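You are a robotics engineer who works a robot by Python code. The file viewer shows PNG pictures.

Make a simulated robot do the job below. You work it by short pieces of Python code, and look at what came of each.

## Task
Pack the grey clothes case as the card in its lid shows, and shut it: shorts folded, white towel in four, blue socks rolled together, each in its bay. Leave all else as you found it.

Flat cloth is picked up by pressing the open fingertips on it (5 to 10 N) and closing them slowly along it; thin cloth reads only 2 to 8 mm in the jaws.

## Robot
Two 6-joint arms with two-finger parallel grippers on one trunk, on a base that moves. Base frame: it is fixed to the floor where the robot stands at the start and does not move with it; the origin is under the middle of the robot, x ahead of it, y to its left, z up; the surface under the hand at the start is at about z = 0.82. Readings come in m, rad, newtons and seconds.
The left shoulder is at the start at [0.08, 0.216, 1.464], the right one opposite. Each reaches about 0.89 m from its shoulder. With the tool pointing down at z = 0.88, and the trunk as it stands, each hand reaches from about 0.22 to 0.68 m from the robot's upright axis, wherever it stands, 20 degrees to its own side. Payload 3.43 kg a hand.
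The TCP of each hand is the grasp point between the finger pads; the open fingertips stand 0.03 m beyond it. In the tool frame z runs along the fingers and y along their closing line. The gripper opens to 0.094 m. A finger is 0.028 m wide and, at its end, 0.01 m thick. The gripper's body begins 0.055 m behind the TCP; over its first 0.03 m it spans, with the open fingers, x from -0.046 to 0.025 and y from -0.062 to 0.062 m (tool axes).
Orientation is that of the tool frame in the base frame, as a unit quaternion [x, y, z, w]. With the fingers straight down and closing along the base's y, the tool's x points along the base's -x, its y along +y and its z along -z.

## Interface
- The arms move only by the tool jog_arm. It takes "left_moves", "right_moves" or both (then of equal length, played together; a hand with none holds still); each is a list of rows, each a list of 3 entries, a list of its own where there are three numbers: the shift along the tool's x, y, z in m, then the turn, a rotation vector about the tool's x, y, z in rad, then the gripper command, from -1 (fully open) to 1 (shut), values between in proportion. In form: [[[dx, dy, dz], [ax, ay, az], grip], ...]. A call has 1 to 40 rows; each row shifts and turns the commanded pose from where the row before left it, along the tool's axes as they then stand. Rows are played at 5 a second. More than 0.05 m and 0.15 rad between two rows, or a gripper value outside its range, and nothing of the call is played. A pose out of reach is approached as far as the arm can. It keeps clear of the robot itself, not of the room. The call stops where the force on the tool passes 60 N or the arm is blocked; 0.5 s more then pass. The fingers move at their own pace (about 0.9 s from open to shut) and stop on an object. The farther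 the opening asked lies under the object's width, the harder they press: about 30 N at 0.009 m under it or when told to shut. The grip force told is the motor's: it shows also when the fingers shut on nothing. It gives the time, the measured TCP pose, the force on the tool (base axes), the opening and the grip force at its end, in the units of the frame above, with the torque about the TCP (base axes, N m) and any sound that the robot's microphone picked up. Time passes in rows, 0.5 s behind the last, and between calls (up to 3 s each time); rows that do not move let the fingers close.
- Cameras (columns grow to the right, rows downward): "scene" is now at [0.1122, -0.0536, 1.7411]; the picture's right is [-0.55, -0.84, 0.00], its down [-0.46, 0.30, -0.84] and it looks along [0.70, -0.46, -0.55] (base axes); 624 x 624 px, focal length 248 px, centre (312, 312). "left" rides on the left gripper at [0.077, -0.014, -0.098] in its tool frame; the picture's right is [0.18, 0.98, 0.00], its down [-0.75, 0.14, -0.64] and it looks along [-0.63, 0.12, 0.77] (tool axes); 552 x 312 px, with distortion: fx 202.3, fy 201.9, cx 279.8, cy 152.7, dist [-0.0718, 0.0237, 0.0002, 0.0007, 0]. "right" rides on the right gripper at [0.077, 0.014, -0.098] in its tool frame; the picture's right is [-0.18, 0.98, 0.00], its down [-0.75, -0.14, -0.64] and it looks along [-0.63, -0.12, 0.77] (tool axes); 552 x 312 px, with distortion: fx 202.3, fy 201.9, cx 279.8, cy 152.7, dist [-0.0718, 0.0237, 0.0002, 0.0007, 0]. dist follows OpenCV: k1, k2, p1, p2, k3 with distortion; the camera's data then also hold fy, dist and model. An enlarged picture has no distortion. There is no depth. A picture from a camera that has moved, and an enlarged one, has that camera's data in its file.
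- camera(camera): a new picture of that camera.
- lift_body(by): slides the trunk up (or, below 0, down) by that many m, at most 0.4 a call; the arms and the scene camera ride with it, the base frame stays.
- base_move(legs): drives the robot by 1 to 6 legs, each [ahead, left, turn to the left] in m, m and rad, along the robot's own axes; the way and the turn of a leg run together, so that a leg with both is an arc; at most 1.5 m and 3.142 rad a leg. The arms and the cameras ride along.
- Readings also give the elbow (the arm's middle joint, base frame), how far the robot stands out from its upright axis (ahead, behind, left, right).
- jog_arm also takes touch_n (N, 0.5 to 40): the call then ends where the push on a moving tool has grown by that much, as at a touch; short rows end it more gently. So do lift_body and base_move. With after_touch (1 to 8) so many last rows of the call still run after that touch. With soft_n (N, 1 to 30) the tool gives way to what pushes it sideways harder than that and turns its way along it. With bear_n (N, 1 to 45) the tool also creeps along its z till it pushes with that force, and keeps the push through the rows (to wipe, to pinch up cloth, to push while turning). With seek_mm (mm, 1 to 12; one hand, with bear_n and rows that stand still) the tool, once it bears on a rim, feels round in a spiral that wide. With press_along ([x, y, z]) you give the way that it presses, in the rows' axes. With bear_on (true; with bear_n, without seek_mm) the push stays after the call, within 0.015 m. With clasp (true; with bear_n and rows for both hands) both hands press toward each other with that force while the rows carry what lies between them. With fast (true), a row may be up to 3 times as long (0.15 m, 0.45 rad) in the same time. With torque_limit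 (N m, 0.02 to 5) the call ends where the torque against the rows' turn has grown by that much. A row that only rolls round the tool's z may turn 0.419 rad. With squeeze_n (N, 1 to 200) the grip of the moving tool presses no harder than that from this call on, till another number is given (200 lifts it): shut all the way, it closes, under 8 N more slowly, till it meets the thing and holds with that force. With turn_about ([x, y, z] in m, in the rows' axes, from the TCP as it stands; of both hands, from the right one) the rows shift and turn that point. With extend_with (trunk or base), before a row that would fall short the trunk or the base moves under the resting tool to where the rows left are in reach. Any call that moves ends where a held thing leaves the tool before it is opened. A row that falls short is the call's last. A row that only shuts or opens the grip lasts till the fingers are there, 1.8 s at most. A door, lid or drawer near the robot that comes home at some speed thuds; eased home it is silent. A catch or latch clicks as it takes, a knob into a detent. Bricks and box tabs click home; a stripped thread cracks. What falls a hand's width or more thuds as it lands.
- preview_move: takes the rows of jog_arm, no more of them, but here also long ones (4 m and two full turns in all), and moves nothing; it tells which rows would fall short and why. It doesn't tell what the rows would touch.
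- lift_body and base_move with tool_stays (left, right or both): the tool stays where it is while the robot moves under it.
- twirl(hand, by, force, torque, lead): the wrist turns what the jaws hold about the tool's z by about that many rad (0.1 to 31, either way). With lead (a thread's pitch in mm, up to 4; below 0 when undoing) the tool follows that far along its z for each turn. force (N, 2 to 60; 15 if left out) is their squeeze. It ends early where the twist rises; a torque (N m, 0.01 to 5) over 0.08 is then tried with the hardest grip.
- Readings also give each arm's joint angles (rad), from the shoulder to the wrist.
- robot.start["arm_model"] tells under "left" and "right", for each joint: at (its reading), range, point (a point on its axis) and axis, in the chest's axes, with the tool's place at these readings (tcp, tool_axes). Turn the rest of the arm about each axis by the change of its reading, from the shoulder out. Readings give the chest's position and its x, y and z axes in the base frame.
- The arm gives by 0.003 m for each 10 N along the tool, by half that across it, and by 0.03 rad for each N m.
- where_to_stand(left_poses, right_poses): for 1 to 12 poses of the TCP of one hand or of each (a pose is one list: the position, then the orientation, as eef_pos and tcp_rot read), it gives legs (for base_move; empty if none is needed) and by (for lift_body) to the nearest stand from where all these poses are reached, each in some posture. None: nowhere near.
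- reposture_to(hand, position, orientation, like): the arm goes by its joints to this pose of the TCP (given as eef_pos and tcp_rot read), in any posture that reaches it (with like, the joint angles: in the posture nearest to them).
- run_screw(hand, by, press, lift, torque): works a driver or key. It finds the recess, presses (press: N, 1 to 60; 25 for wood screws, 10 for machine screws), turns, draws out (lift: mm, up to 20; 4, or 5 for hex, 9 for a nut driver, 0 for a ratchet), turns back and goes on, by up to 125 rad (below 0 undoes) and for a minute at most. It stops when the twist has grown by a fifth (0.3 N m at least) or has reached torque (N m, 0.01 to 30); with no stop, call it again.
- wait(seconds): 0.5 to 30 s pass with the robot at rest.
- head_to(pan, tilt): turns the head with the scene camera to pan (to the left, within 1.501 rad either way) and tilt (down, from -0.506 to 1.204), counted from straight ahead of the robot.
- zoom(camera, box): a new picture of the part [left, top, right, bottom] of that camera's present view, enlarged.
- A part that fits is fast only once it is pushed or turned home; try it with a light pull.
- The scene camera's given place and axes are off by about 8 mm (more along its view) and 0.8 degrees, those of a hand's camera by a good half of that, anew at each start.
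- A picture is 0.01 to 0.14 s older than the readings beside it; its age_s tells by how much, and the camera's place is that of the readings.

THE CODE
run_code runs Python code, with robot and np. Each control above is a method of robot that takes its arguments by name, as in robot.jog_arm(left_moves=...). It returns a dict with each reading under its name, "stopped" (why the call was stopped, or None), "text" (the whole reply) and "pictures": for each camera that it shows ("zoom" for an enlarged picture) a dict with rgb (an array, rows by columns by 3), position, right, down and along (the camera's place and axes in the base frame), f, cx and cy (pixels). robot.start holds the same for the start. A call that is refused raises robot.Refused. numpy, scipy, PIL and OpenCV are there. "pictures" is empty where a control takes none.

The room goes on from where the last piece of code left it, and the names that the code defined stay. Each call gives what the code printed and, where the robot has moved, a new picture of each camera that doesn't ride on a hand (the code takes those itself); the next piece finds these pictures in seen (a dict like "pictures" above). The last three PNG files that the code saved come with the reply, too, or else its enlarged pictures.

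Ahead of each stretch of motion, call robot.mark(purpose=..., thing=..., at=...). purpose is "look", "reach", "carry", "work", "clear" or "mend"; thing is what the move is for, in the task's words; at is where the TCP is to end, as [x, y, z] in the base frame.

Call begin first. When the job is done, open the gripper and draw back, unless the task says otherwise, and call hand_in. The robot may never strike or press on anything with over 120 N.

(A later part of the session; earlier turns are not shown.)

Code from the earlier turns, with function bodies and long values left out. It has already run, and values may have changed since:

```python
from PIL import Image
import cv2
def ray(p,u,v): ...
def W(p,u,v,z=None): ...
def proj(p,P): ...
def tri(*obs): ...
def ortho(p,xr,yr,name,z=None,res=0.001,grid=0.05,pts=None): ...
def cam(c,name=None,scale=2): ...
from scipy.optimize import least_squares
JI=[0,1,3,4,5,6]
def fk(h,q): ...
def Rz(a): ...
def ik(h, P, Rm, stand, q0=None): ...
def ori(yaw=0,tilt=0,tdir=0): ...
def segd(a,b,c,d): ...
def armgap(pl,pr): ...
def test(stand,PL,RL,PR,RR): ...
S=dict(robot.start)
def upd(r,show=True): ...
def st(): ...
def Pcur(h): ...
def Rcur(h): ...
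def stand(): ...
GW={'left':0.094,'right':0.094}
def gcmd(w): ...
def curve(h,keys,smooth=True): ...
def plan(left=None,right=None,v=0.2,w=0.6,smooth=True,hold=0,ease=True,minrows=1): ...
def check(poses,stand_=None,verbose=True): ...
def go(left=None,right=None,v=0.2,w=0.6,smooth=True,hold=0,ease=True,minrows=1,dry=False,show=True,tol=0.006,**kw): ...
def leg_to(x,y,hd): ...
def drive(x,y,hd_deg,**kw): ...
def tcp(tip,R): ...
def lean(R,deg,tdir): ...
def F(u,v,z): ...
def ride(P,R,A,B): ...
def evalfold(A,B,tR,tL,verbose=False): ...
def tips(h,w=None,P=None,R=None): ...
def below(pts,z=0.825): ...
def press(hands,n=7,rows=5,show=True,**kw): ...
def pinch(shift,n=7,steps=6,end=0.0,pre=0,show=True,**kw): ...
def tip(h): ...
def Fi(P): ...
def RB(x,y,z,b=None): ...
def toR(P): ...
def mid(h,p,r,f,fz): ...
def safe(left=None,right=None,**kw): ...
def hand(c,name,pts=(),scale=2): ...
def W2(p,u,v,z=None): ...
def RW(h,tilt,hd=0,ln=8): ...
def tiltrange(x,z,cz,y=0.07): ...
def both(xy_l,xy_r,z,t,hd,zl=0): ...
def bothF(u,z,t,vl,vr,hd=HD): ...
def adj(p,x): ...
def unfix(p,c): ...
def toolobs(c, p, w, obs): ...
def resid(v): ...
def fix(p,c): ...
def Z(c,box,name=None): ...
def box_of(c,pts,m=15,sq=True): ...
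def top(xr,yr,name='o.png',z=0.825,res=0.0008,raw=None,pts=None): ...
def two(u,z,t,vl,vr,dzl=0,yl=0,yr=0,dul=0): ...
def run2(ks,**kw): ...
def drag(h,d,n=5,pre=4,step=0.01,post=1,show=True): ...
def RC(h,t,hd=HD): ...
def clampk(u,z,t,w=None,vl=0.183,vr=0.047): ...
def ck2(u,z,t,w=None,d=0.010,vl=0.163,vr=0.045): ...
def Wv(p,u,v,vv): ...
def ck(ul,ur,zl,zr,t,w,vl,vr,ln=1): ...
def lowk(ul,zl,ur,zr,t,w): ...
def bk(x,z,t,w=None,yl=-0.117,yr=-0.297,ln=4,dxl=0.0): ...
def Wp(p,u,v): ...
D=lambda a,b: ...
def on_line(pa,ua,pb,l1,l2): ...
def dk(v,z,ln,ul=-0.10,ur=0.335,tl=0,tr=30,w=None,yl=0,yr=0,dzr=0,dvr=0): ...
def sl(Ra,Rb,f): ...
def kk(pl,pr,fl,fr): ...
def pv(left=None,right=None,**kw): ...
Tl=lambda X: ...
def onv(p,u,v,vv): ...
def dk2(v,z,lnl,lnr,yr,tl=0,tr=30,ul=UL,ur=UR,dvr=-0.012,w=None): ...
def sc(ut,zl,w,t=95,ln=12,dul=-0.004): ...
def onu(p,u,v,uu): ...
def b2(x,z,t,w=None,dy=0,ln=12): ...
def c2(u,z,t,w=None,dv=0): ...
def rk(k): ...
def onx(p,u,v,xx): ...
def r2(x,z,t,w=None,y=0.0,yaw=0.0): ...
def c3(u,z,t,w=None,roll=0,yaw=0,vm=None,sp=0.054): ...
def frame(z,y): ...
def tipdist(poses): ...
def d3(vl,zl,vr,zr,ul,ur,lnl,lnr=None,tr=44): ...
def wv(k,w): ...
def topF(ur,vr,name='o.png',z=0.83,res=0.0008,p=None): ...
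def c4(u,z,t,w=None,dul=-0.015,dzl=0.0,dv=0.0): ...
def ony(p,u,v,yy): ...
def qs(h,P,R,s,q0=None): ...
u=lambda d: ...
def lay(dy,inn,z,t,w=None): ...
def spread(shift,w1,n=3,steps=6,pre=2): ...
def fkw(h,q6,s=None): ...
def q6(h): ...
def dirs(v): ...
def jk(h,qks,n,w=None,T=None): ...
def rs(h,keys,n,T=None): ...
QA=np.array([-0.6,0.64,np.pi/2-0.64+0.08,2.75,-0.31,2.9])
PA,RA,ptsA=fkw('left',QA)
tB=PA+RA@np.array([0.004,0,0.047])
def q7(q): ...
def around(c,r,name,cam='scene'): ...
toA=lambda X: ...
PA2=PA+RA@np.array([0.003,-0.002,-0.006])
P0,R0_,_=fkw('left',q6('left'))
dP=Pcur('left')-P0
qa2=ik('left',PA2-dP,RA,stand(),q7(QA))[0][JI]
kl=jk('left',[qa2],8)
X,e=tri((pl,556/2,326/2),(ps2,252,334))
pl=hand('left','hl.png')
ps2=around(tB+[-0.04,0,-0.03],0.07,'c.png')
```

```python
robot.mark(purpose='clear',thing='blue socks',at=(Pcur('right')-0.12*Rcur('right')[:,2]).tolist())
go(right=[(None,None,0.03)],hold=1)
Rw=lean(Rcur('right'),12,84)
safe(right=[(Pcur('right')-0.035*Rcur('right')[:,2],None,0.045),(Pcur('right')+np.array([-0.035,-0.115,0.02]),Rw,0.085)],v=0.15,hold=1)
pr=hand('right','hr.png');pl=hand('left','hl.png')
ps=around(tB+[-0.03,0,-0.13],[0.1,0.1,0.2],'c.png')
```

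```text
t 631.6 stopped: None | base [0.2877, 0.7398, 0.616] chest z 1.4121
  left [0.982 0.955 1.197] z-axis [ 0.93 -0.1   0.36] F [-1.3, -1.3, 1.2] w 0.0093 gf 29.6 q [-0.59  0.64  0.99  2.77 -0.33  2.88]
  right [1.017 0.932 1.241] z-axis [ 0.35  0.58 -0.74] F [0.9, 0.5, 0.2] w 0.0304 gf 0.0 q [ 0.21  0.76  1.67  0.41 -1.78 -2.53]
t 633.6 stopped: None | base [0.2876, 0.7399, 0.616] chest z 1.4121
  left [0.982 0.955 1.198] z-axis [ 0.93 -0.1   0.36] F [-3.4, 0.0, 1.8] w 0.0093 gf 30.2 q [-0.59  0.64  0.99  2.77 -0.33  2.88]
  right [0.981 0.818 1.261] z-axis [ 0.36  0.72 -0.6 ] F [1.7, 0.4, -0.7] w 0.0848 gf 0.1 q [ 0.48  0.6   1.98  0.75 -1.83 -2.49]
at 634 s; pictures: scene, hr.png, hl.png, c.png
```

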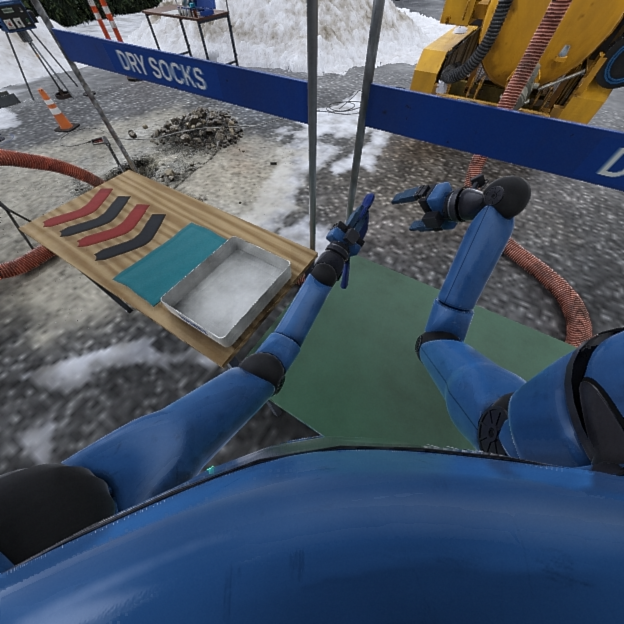

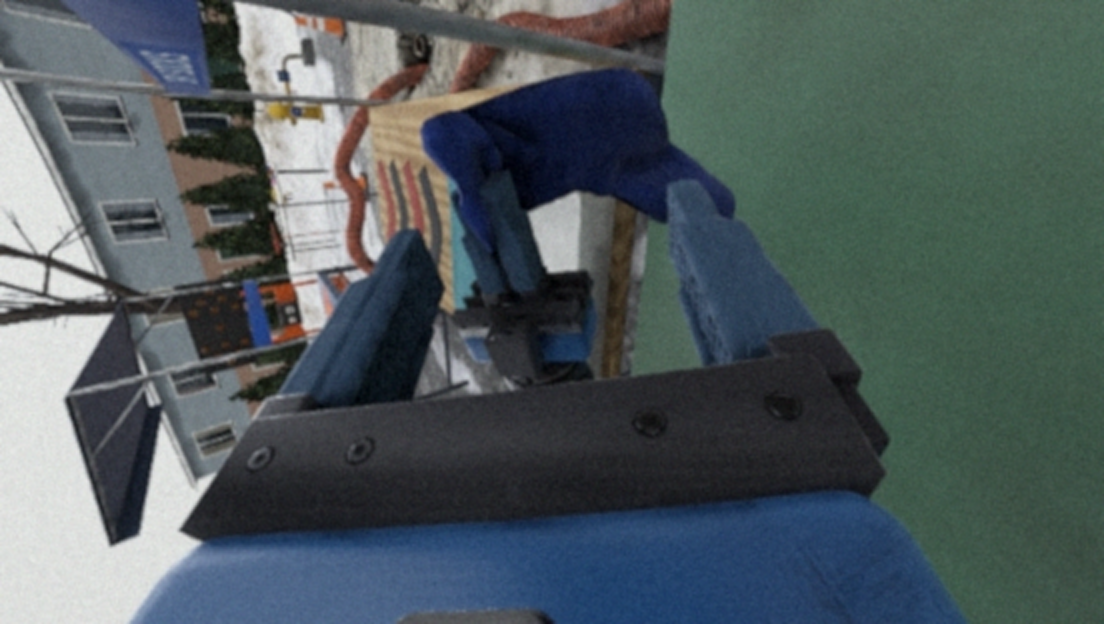

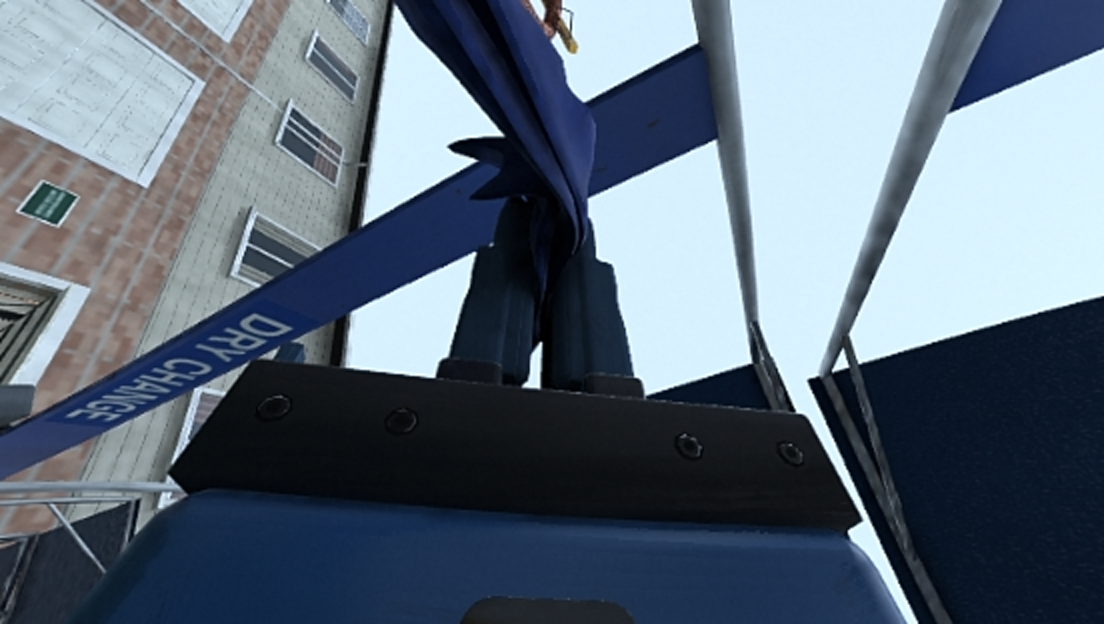

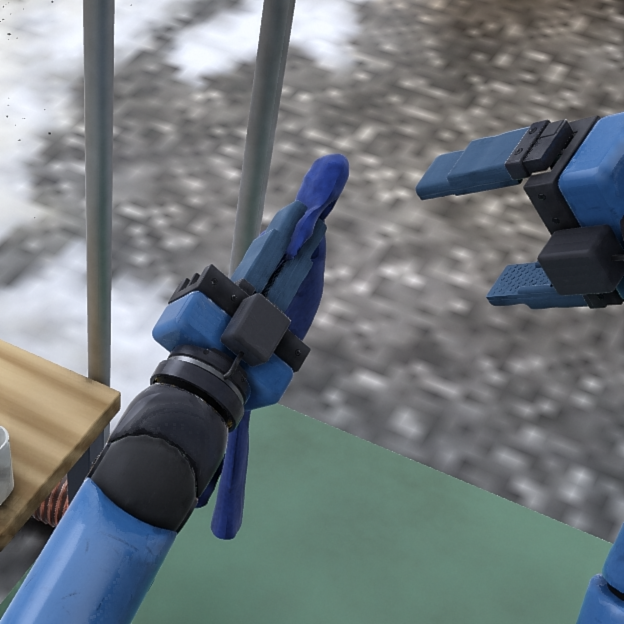

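```python
def side(name='b.png',off=0.0,ar=(-0.14,0.14),dr=(-0.06,0.36),res=0.0006,p=None):
    T=tip('left');z=Rcur('left')[:,2];hz=np.array([z[0],z[1],0]);hz/=np.linalg.norm(hz);n=np.cross([0,0,1.],hz)
    if p is None: p=Z('right',box_of('right',[T+a*hz-np.array([0,0,d]) for a in(-0.1,0.1) for d in(-0.05,0.3)],2))
    A_,D_=np.meshgrid(np.arange(*ar,res),np.arange(*dr,res))
    X=T+off*n+A_[...,None]*hz-D_[...,None]*np.array([0,0,1.])
    uv=proj(p,X).astype(np.float32);im=cv2.remap(p['rgb'],uv[...,0]-0.5,uv[...,1]-0.5,cv2.INTER_CUBIC)
    im=np.clip(255*(im/255.)**0.7,0,255).astype(np.uint8);ov=im.copy()
    for a in np.arange(-0.2,0.2,0.05):
        j=int(round((a-ar[0])/res));cv2.line(ov,(j,0),(j,9999),(255,255,0),1);cv2.putText(im,'%.2f'%a,(j+2,12),0,0.38,(255,255,0),1)
    for d in np.arange(-0.1,0.4,0.05):
        i=int(round((d-dr[0])/res));cv2.line(ov,(0,i),(9999,i),(255,255,0),1);cv2.putText(im,'%.2f'%d,(2,i-2),0,0.38,(255,255,0),1)
    im=cv2.addWeighted(ov,0.3,im,0.7,0)
    f=lambda s:(int((s*(z@hz)-ar[0])/res),int((-s*z[2]-dr[0])/res))
    cv2.line(im,f(-0.085),f(0),(255,0,0),1)
    Image.fromarray(im).save(name);return p
side(p=pr);
```

```text
at 634 s; pictures: b.png
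```

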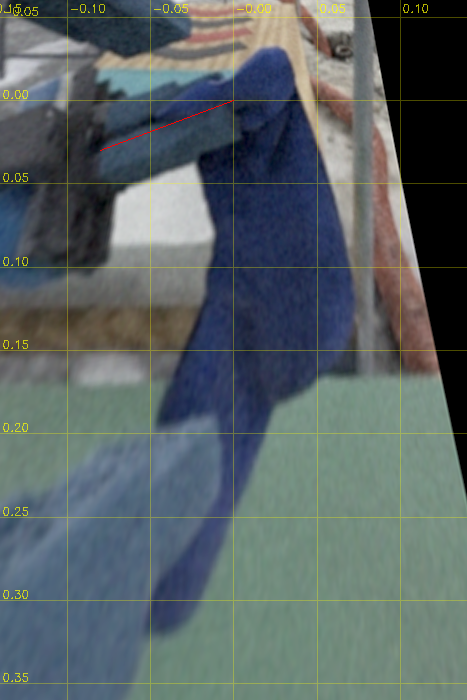

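```python
def ZB(c,box,name,g=0.65,sc=1.6):
    p=Z(c,box);im=np.clip(255*(p['rgb']/255.)**g,0,255).astype(np.uint8)
    Image.fromarray(cv2.resize(im,None,fx=sc,fy=sc,interpolation=cv2.INTER_CUBIC)).save(name);return p
b=ZB('right',[200,20,390,140],'b.png')
c=ZB('scene',[318,230,378,295],'c.png',sc=1)
a=ZB('left',[170,0,340,160],'a.png')
```

```text
at 634 s; pictures: b.png, c.png, a.png
```

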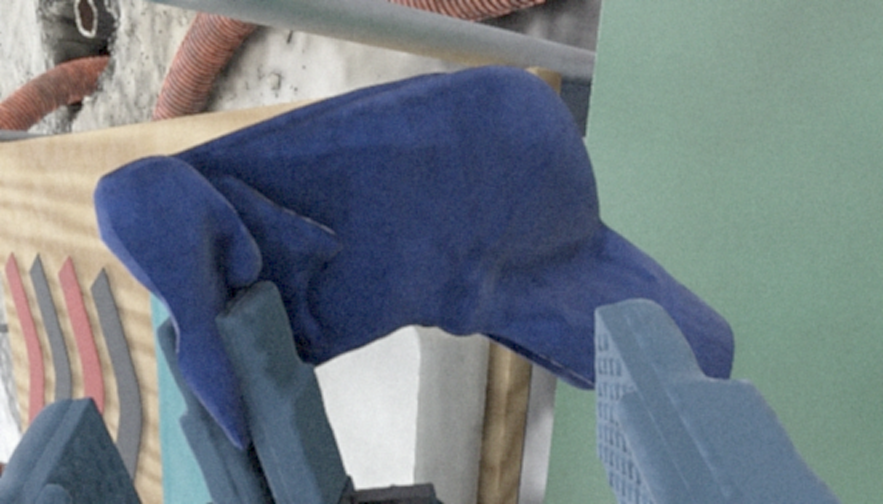

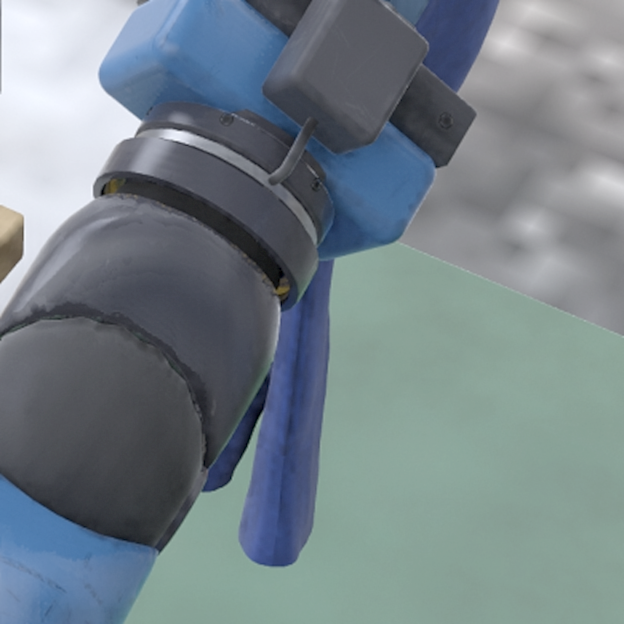

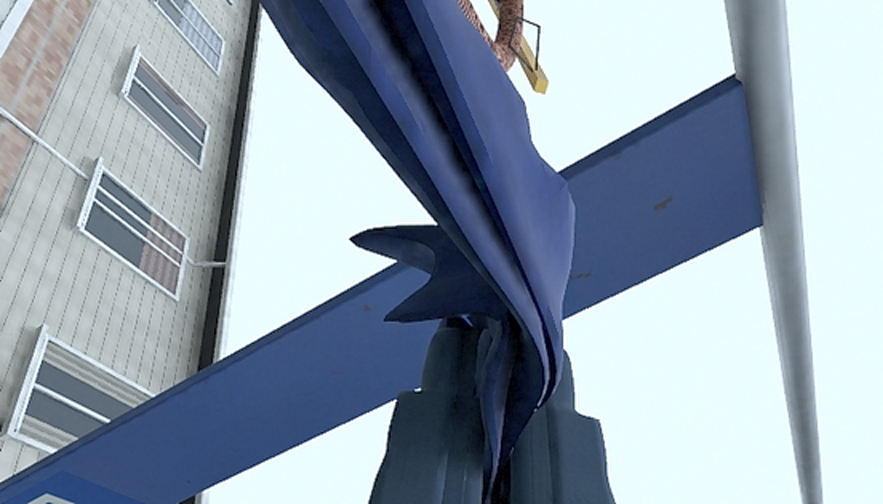

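```python
def roll(deg,step=0.22,h='left'):
    a=np.radians(deg);n=int(np.ceil(abs(a)/step))+1;sp=np.ones(n);sp[0]=sp[-1]=0.5
    g=gcmd(GW[h]);rows=[[[0,0,0],[0,0,float(a*s/sp.sum())],g] for s in sp]
    return upd(robot.jog_arm(**{h+'_moves':rows}))
def views():
    global b,c,a
    T=tip('left')
    b=ZB('right',[190,10,400,170],'b.png')
    c=around(T+[-0.01,0,-0.05],[0.075,0.075,0.11],'c.png')
    a=ZB('left',[150,0,400,200],'a.png',sc=1.3)
robot.mark(purpose='work',thing='blue socks',at=Pcur('left').tolist())
roll(170);views()
```

```text
t 637.0 stopped: None | base [0.2876, 0.7398, 0.616] chest z 1.4121
  left [0.982 0.955 1.198] z-axis [ 0.93 -0.1   0.35] F [-1.5, -2.2, -1.4] w 0.0093 gf 30.6 q [-0.59  0.64  1.    2.76 -0.32 -0.07]
  right [0.981 0.817 1.261] z-axis [ 0.36  0.72 -0.6 ] F [1.6, 0.7, -0.8] w 0.0848 gf 0.1 q [ 0.48  0.6   1.98  0.75 -1.83 -2.49]
at 638 s; pictures: scene, b.png, c.png, a.png
```

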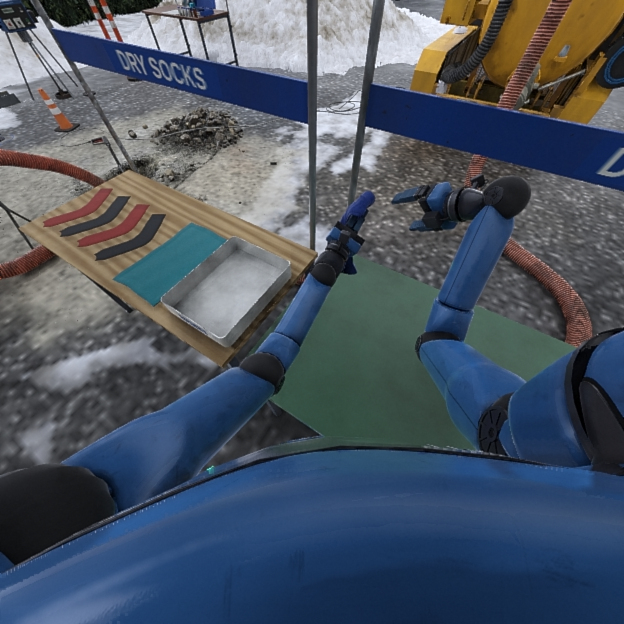

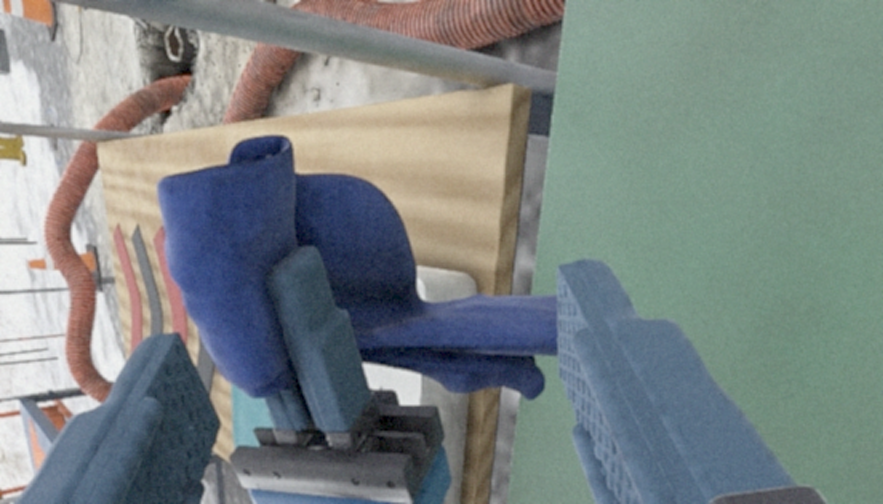

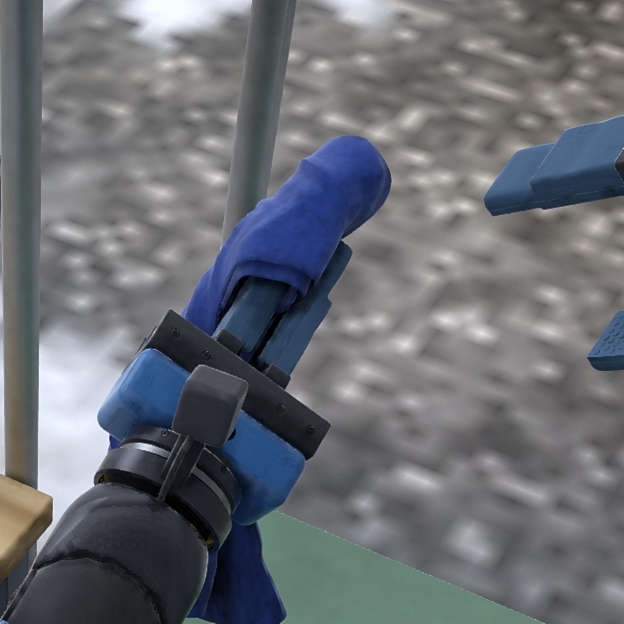

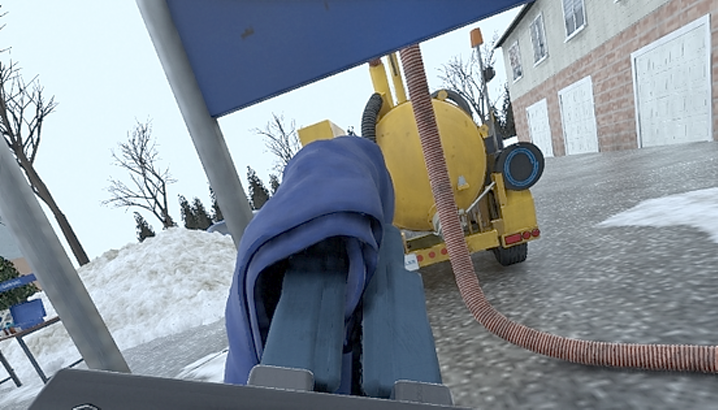

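```python
side();
XY=Pcur('left')[:2].copy()
def crank(j3,j4,j5,tilt,xy=None,x0=None):
    xy=XY if xy is None else xy
    def f(x):
        P,R,_=fkw('left',[*x,j3,j4,j5]);return np.r_[P[:2]-xy,0.3*(np.arcsin(R[2,2])-np.radians(tilt))]
    s=least_squares(f,q6('left')[:3] if x0 is None else x0);q=np.r_[s.x,j3,j4,j5];P,R,_=fkw('left',q)
    return q,P,dirs(R[:,2])
for j3,j4,t in [(2.2,-0.28,12),(1.57,-0.24,4),(0.8,-0.22,-3),(0,-0.22,-8),(-0.8,-0.22,-8),(-1.57,-0.22,-4),(-2.3,-0.22,0),(-2.75,-0.22,0)]:
    print(crank(j3,j4,0,t))
```

```text
(array([-0.564,  0.613,  1.005,  2.2  , -0.28 ,  0.   ]), array([0.982, 0.955, 1.158]), (-10.2, 12.0))
(array([-0.56 ,  0.598,  1.044,  1.57 , -0.24 ,  0.   ]), array([0.982, 0.955, 1.134]), (-10.6, 4.0))
(array([-0.582,  0.588,  1.084,  0.8  , -0.22 ,  0.   ]), array([0.982, 0.955, 1.116]), (-7.1, -3.0))
(array([-0.625,  0.588,  1.063,  0.   , -0.22 ,  0.   ]), array([0.982, 0.955, 1.091]), (-0.5, -8.0))
(array([-0.668,  0.6  ,  0.984, -0.8  , -0.22 ,  0.   ]), array([0.982, 0.955, 1.073]), (6.1, -8.0))
(array([-0.685,  0.615,  0.884, -1.57 , -0.22 ,  0.   ]), array([0.982, 0.955, 1.064]), (8.7, -4.0))
(array([-0.669,  0.627,  0.796, -2.3  , -0.22 ,  0.   ]), array([0.982, 0.955, 1.057]), (6.3, 0.0))
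(array([-0.648,  0.641,  0.726, -2.75 , -0.22 ,  0.   ]), array([0.982, 0.955, 1.043]), (3.0, -0.0))
at 638 s; pictures: b.png
```

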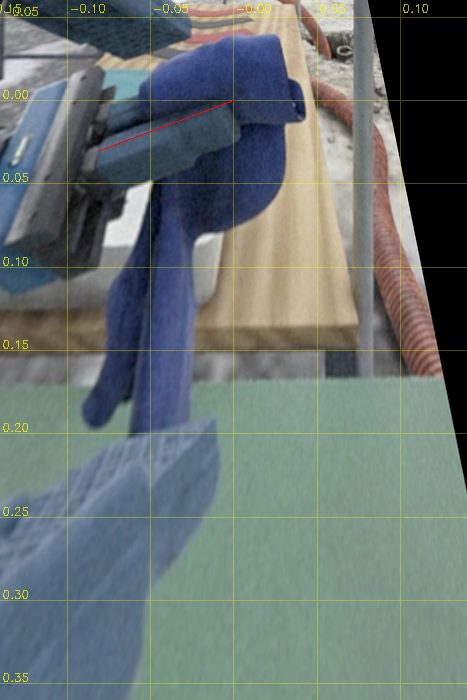

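```python
j5=q6('left')[5]
qs_=[crank(2.2,-0.28,j5,11)[0],crank(1.57,-0.24,j5,3)[0],crank(1.1,-0.23,j5,-2)[0]]
kl=jk('left',qs_,12)
safe(kl,v=0.15,w=0.65);views();side('a.png');
```

```text
t 641.2 stopped: None | base [0.2876, 0.7398, 0.616] chest z 1.4121
  left [0.982 0.954 1.111] z-axis [ 0.99 -0.16 -0.03] F [-3.6, -0.6, 1.0] w 0.0093 gf 30.0 q [-0.57  0.6   1.04  1.14 -0.23 -0.1 ]
  right [0.981 0.817 1.261] z-axis [ 0.36  0.72 -0.6 ] F [1.6, 0.7, -0.7] w 0.0848 gf 0.1 q [ 0.48  0.6   1.98  0.75 -1.83 -2.49]
at 643 s; pictures: scene, b.png, c.png, a.png
```

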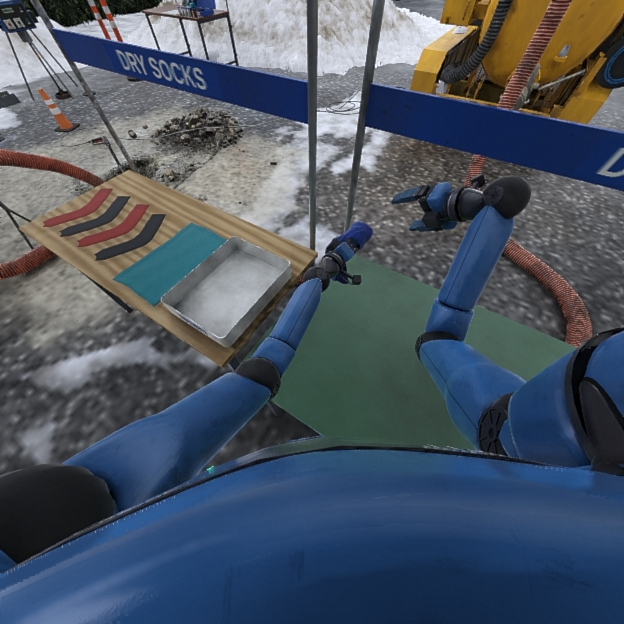

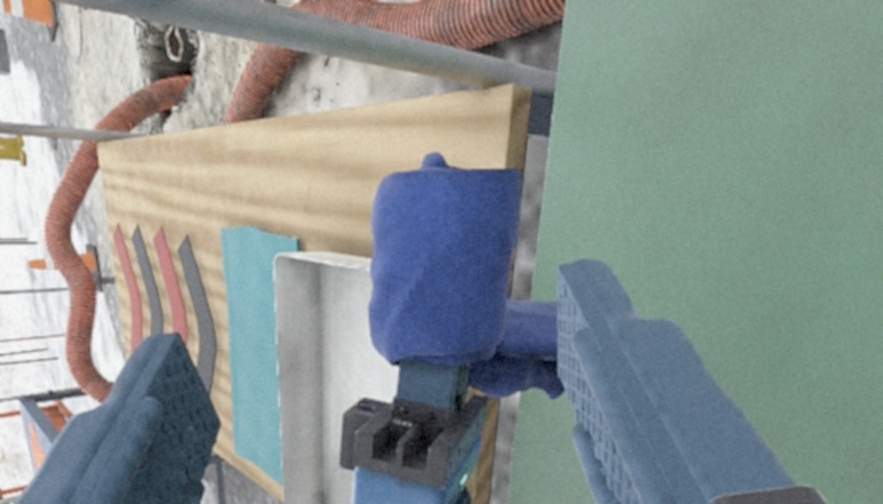

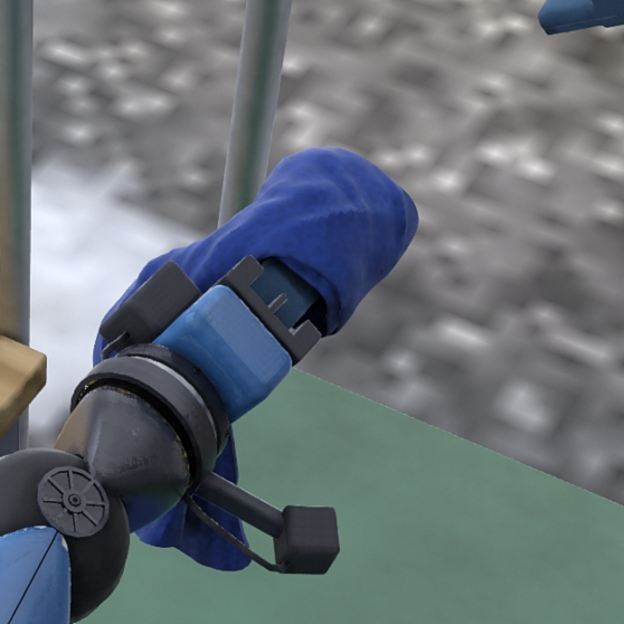

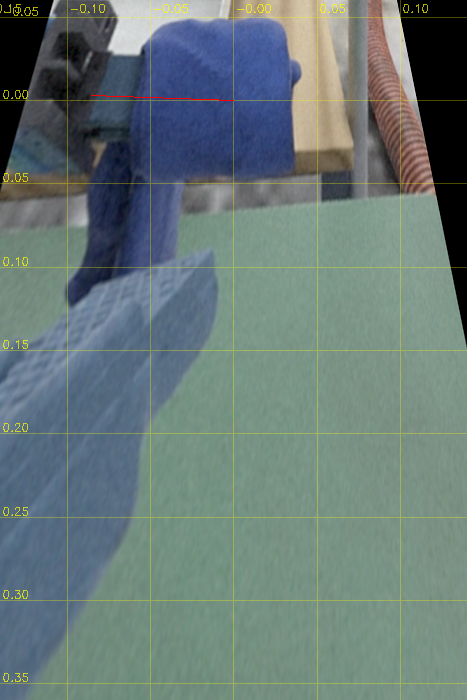

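```python
j5=q6('left')[5]
qs_=[crank(0.75,-0.33,j5,-11)[0],crank(0.2,-0.38,j5,-16)[0],crank(-0.3,-0.38,j5,-17)[0]]
print([fkw('left',q)[0] for q in qs_])
kl=jk('left',qs_,12)
safe(kl,v=0.15,w=0.55);views();side('b2.png');
a=ZB('left',[100,0,450,220],'a.png',sc=1.3);b=ZB('right',[190,10,400,170],'b.png');c=around(tip('left')+[-0.02,0,-0.05],[0.085,0.085,0.11],'c.png')
```

```text
[array([0.982, 0.955, 1.076]), array([0.982, 0.955, 1.073]), array([0.982, 0.955, 1.062])]
t 648.9 stopped: None | base [0.2877, 0.7398, 0.616] chest z 1.4121
  left [0.981 0.954 1.062] z-axis [ 0.95  0.08 -0.29] F [-1.8, 1.4, 0.5] w 0.0093 gf 29.8 q [-0.66  0.62  1.02 -0.32 -0.38 -0.09]
  right [0.981 0.817 1.261] z-axis [ 0.36  0.72 -0.6 ] F [1.4, 0.7, -0.7] w 0.0848 gf 0.1 q [ 0.48  0.6   1.98  0.75 -1.83 -2.49]
at 650 s; pictures: scene, a.png, b.png, c.png
```

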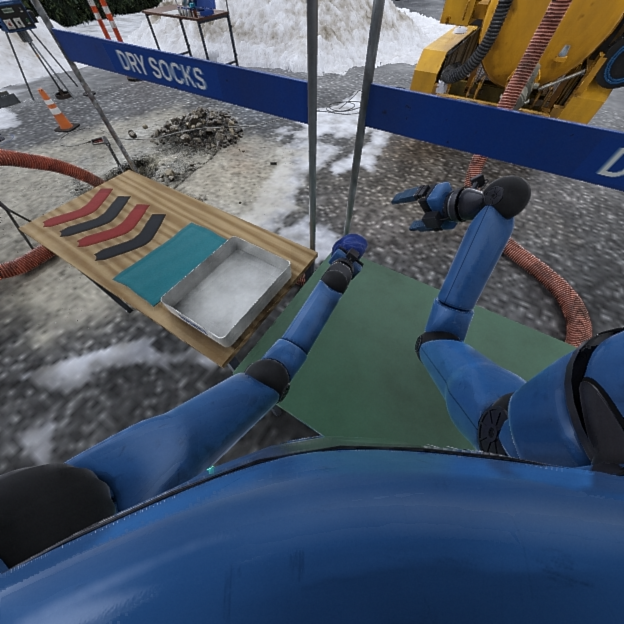

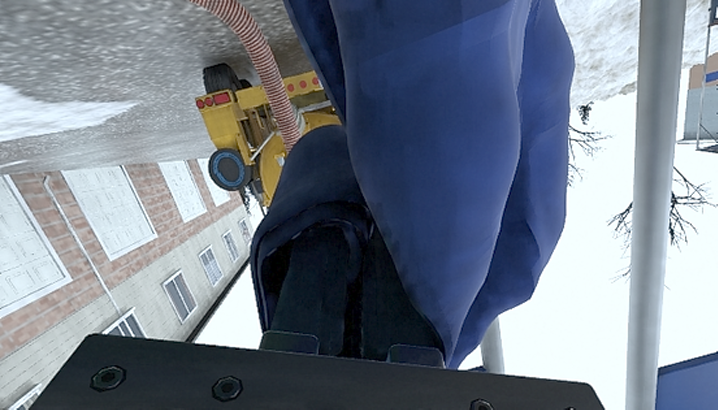

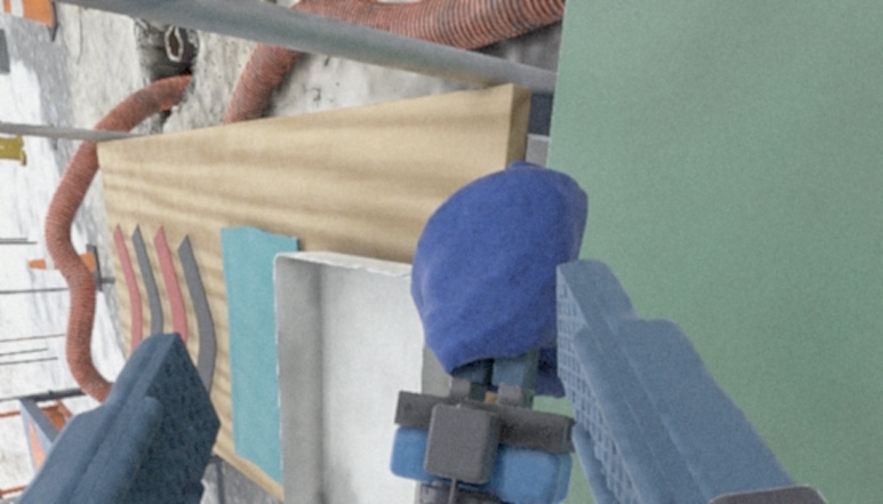

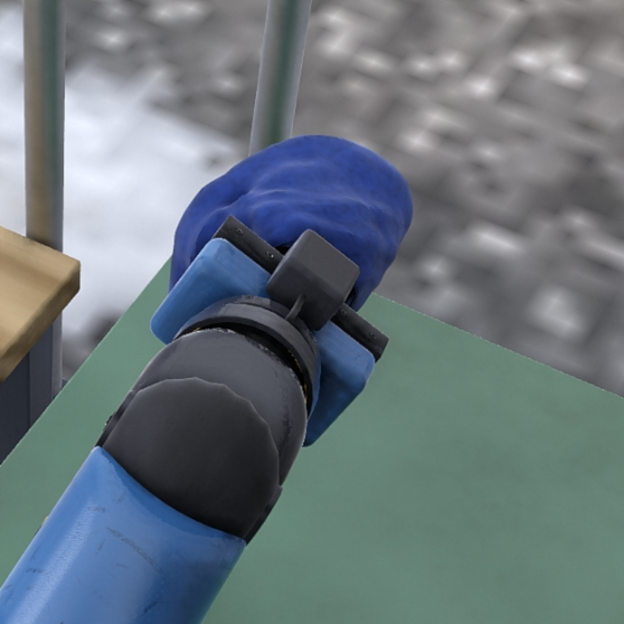

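```python
def Bpose(dist,s=0.017,el=30,RA_=None,T=None):
    "right hand across the roll: comes from the spool's right, el degrees above level; its tips dist before the axis, s beyond the left tips"
    RA_=Rcur('left') if RA_ is None else RA_;T=tip('left') if T is None else T
    z=RA_[:,2];lf=np.cross([0,0,1.],z);lf/=np.linalg.norm(lf);up=np.cross(z,lf)
    d=lf*np.cos(np.radians(el))-up*np.sin(np.radians(el))
    R=np.stack([z,np.cross(d,z),d],1)
    return tcp(T+s*z-dist*d,R),R
for el in (15,30,45):
    P,R=Bpose(0.13,0.03,el);print(el,P,*qs('right',P,R,stand(),S['right_joint angles']))
    P,R=Bpose(-0.02,0.017,el);print(el,P,*qs('right',P,R,stand(),S['right_joint angles']))
```

```text
15 [1.063 0.805 1.084] [ 0.62  0.89  0.55  1.3  -1.69 -3.  ] 0.0013 [0.78 0.61 1.21]
15 [1.027 0.948 1.05 ] [ 0.38  0.83  0.55  1.34 -1.45 -3.  ] 0.0 [0.76 0.68 1.2 ]
30 [1.073 0.822 1.12 ] [ 0.56  0.98  0.63  1.07 -1.76 -2.85] 0.0 [0.8  0.63 1.24]
30 [1.028 0.949 1.053] [ 0.35  0.88  0.62  1.07 -1.52 -2.85] 0.0 [0.77 0.69 1.21]
45 [1.08  0.848 1.152] [ 0.47  1.14  0.54  0.83 -1.8  -2.8 ] 0.0 [0.82 0.66 1.29]
45 [1.028 0.95  1.055] [ 0.3   0.98  0.57  0.83 -1.58 -2.79] 0.0 [0.78 0.71 1.24]
at 650 s; pictures: none, as the robot has not moved
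```

```python
P,R=Bpose(0.14,0.025,28)
robot.mark(purpose='reach',thing='blue socks',at=P.tolist())
safe(right=[(P,R,0.085)],v=0.18)
pr=hand('right','hr.png');b=ZB('right',[180,10,420,190],'b.png');side('a.png',p=pr,dr=(-0.08,0.26));
```

```text
t 652.5 stopped: None | base [0.2876, 0.7398, 0.616] chest z 1.4121
  left [0.981 0.954 1.062] z-axis [ 0.95  0.08 -0.29] F [-1.6, 0.0, -0.4] w 0.0093 gf 30.0 q [-0.66  0.62  1.02 -0.32 -0.38 -0.09]
  right [1.069 0.81  1.121] z-axis [-0.21  0.87 -0.45] F [2.5, 2.6, 1.6] w 0.0848 gf 0.1 q [ 0.58  0.96  0.66  1.11 -1.78 -2.86]
at 653 s; pictures: scene, hr.png, b.png, a.png
```

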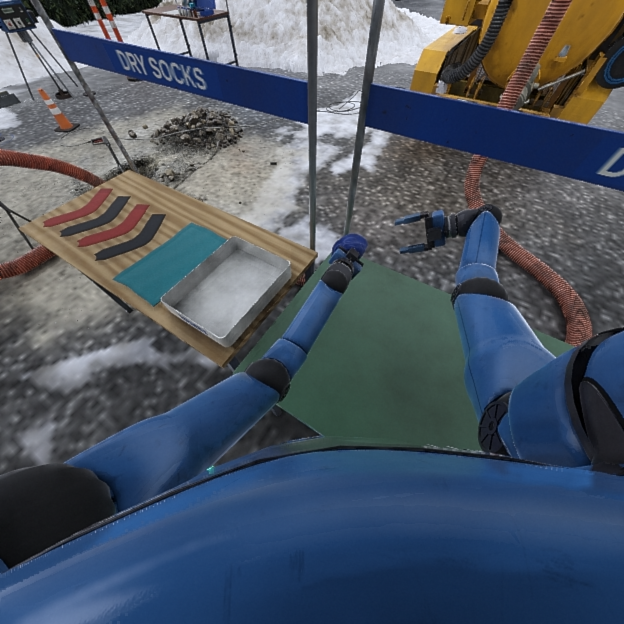

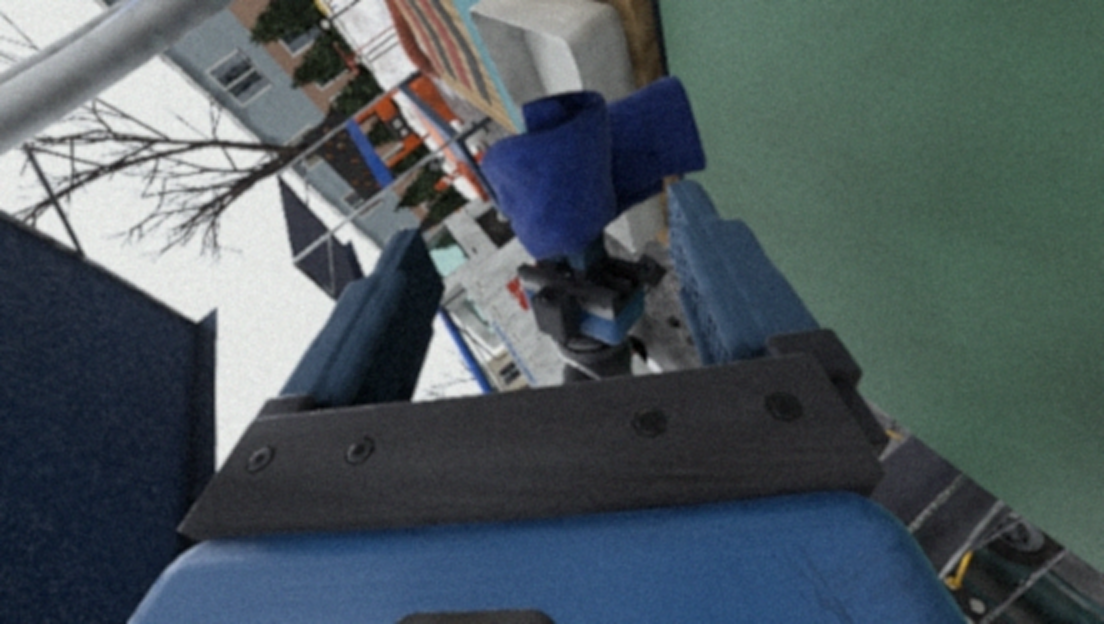

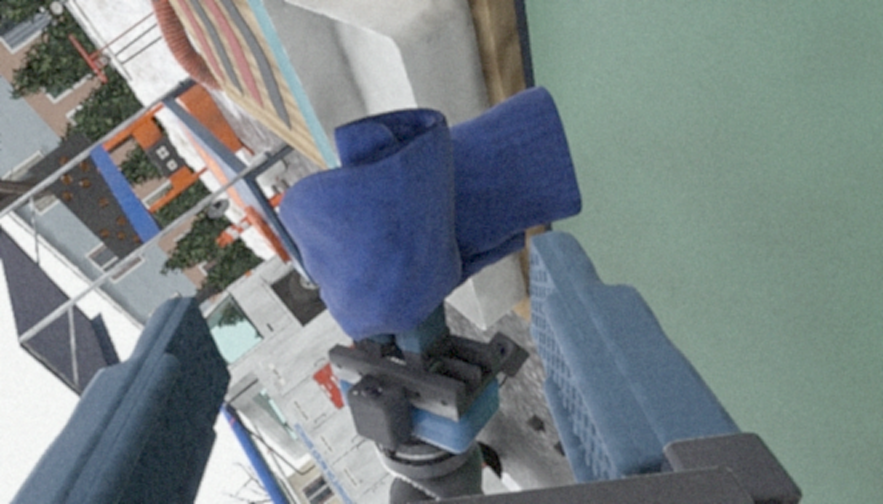

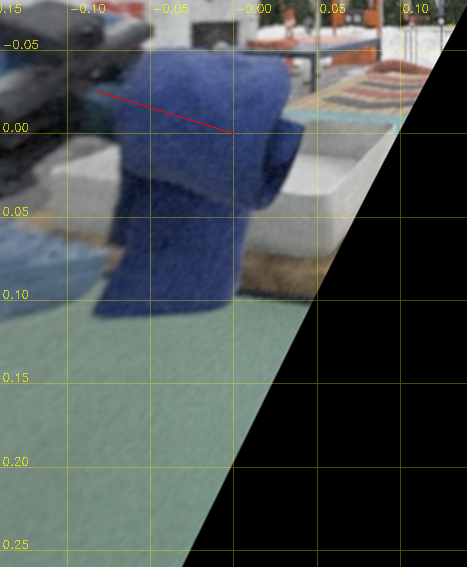

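```python
robot.mark(purpose='work',thing='blue socks',at=Pcur('left').tolist())
roll(110)
def views():
    global a,b,c
    b=ZB('right',[200,10,400,160],'b.png');c=around(tip('left')+[-0.02,0,-0.03],[0.075,0.075,0.08],'c.png');a=ZB('left',[100,0,450,220],'a.png',sc=1.3)
views()
```

```text
t 655.8 stopped: None | base [0.2877, 0.7398, 0.616] chest z 1.4121
  left [0.982 0.954 1.061] z-axis [ 0.95  0.08 -0.29] F [-1.5, 0.6, 0.0] w 0.0093 gf 29.6 q [-0.66  0.62  1.02 -0.33 -0.38 -2.  ]
  right [1.069 0.81  1.122] z-axis [-0.21  0.87 -0.45] F [2.9, 2.1, 0.7] w 0.0848 gf 0.0 q [ 0.58  0.96  0.67  1.11 -1.78 -2.86]
at 657 s; pictures: scene, b.png, c.png, a.png
```

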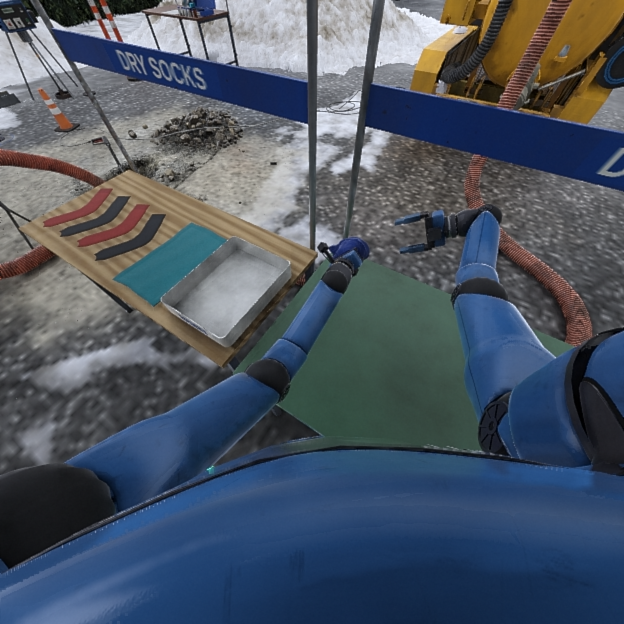

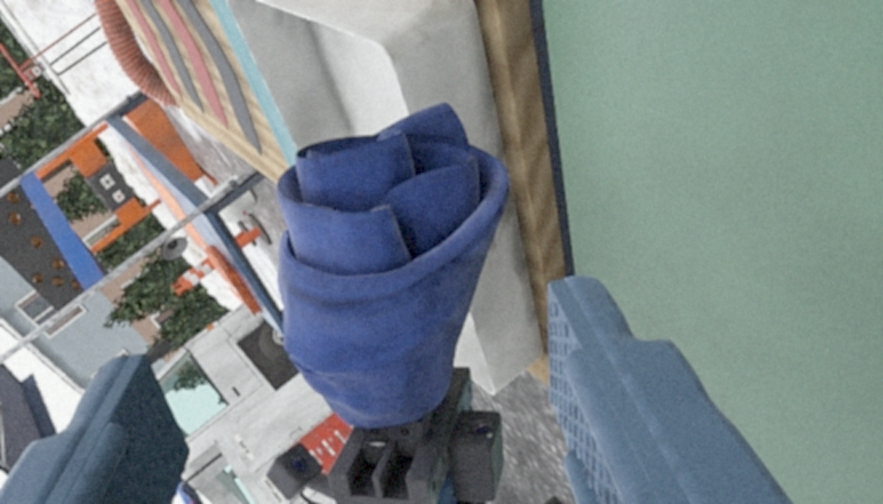

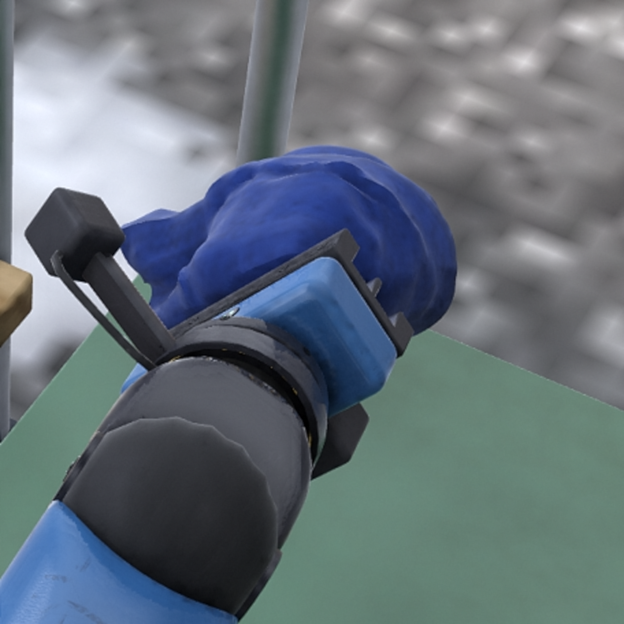

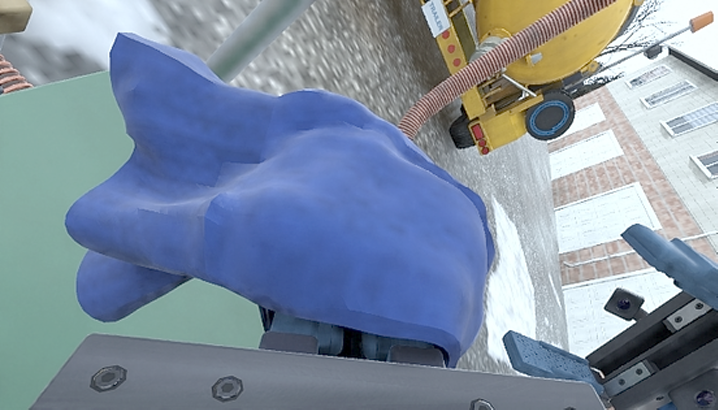

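```python
def planeview(p,el,name,ar=(-0.12,0.08),yr=(-0.1,0.1),res=0.0004,off=0.0,T=None,RA_=None):
    P,R=Bpose(0,0,el,RA_,T);T0=P+0.03*R[:,2]
    A_,Y_=np.meshgrid(np.arange(*ar,res),np.arange(*yr,res))
    X=T0+A_[...,None]*R[:,0]+Y_[...,None]*R[:,1]+off*R[:,2]
    uv=proj(p,X).astype(np.float32);im=cv2.remap(p['rgb'],uv[...,0]-0.5,uv[...,1]-0.5,cv2.INTER_CUBIC)
    im=np.clip(255*(im/255.)**0.7,0,255).astype(np.uint8);ov=im.copy()
    for a in np.arange(-0.2,0.2,0.02):
        j=int(round((a-ar[0])/res));cv2.line(ov,(j,0),(j,9999),(255,255,0),1);cv2.putText(im,'%.2f'%a,(j+2,12),0,0.38,(255,255,0),1)
        i=int(round((a-yr[0])/res));cv2.line(ov,(0,i),(9999,i),(255,255,0),1);cv2.putText(im,'%.2f'%a,(2,i-2),0,0.38,(255,255,0),1)
    Image.fromarray(cv2.addWeighted(ov,0.25,im,0.75,0)).save(name);return R
R=planeview(b,28,'b.png');print('B y',R[:,1],'A x',Rcur('left')[:,0],dirs(Rcur('left')[:,0]))
planeview(c,90,'c.png');
```

```text
B y [-0.22  -0.489 -0.844] A x [0.144 0.735 0.663] (78.9, 41.5)
at 657 s; pictures: b.png, c.png
```

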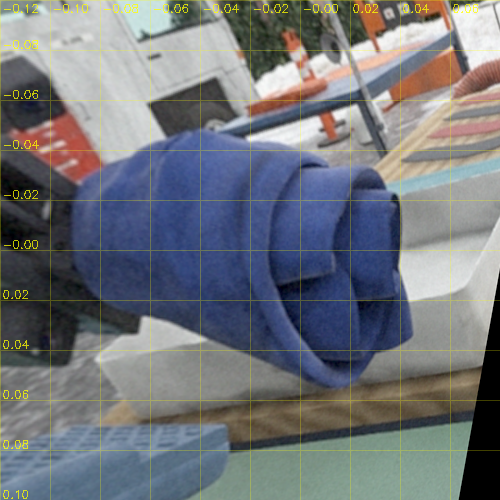

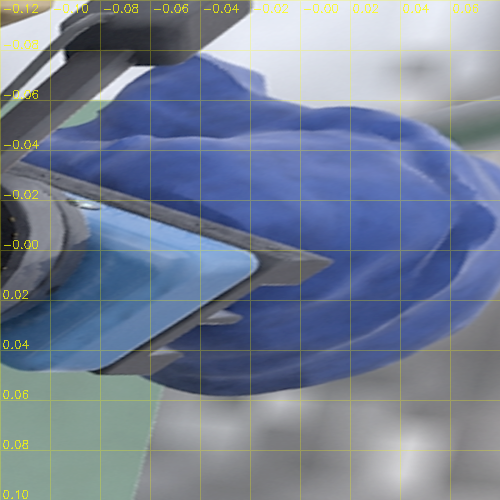

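```python
robot.mark(purpose='mend',thing='blue socks',at=[0.982,0.955,1.125])
roll(-200,step=0.28)
j5=q6('left')[5];print(j5)
qs_=[crank(0.3,-0.3,j5+0.45,-9)[0],crank(1.0,-0.26,j5+0.95,-2)[0],crank(1.7,-0.25,2.92,2)[0]]
print([fkw('left',q)[0] for q in qs_])
safe(jk('left',qs_,16),v=0.15,w=0.7)
views();side('a.png',dr=(-0.08,0.34));
```

```text
t 660.1 stopped: None | base [0.2877, 0.7398, 0.616] chest z 1.4121
  left [0.981 0.955 1.062] z-axis [ 0.95  0.07 -0.29] F [-3.3, -0.4, 0.6] w 0.0093 gf 29.6 q [-0.66  0.62  1.02 -0.31 -0.38  1.47]
  right [1.069 0.81  1.122] z-axis [-0.21  0.87 -0.45] F [2.8, 2.0, 0.8] w 0.0848 gf 0.1 q [ 0.58  0.96  0.67  1.11 -1.78 -2.86]
1.468
[array([0.982, 0.955, 1.104]), array([0.982, 0.955, 1.122]), array([0.982, 0.955, 1.106])]
t 666.4 stopped: None | base [0.2876, 0.7398, 0.616] chest z 1.4121
  left [0.982 0.953 1.106] z-axis [ 0.98 -0.18  0.04] F [-1.8, -0.7, 0.9] w 0.009 gf 29.8 q [-0.56  0.6   0.97  1.72 -0.24  2.9 ]
  right [1.069 0.81  1.122] z-axis [-0.21  0.87 -0.45] F [2.9, 2.1, 0.7] w 0.0848 gf 0.0 q [ 0.58  0.96  0.67  1.11 -1.78 -2.86]
at 667 s; pictures: scene, b.png, c.png, a.png
```

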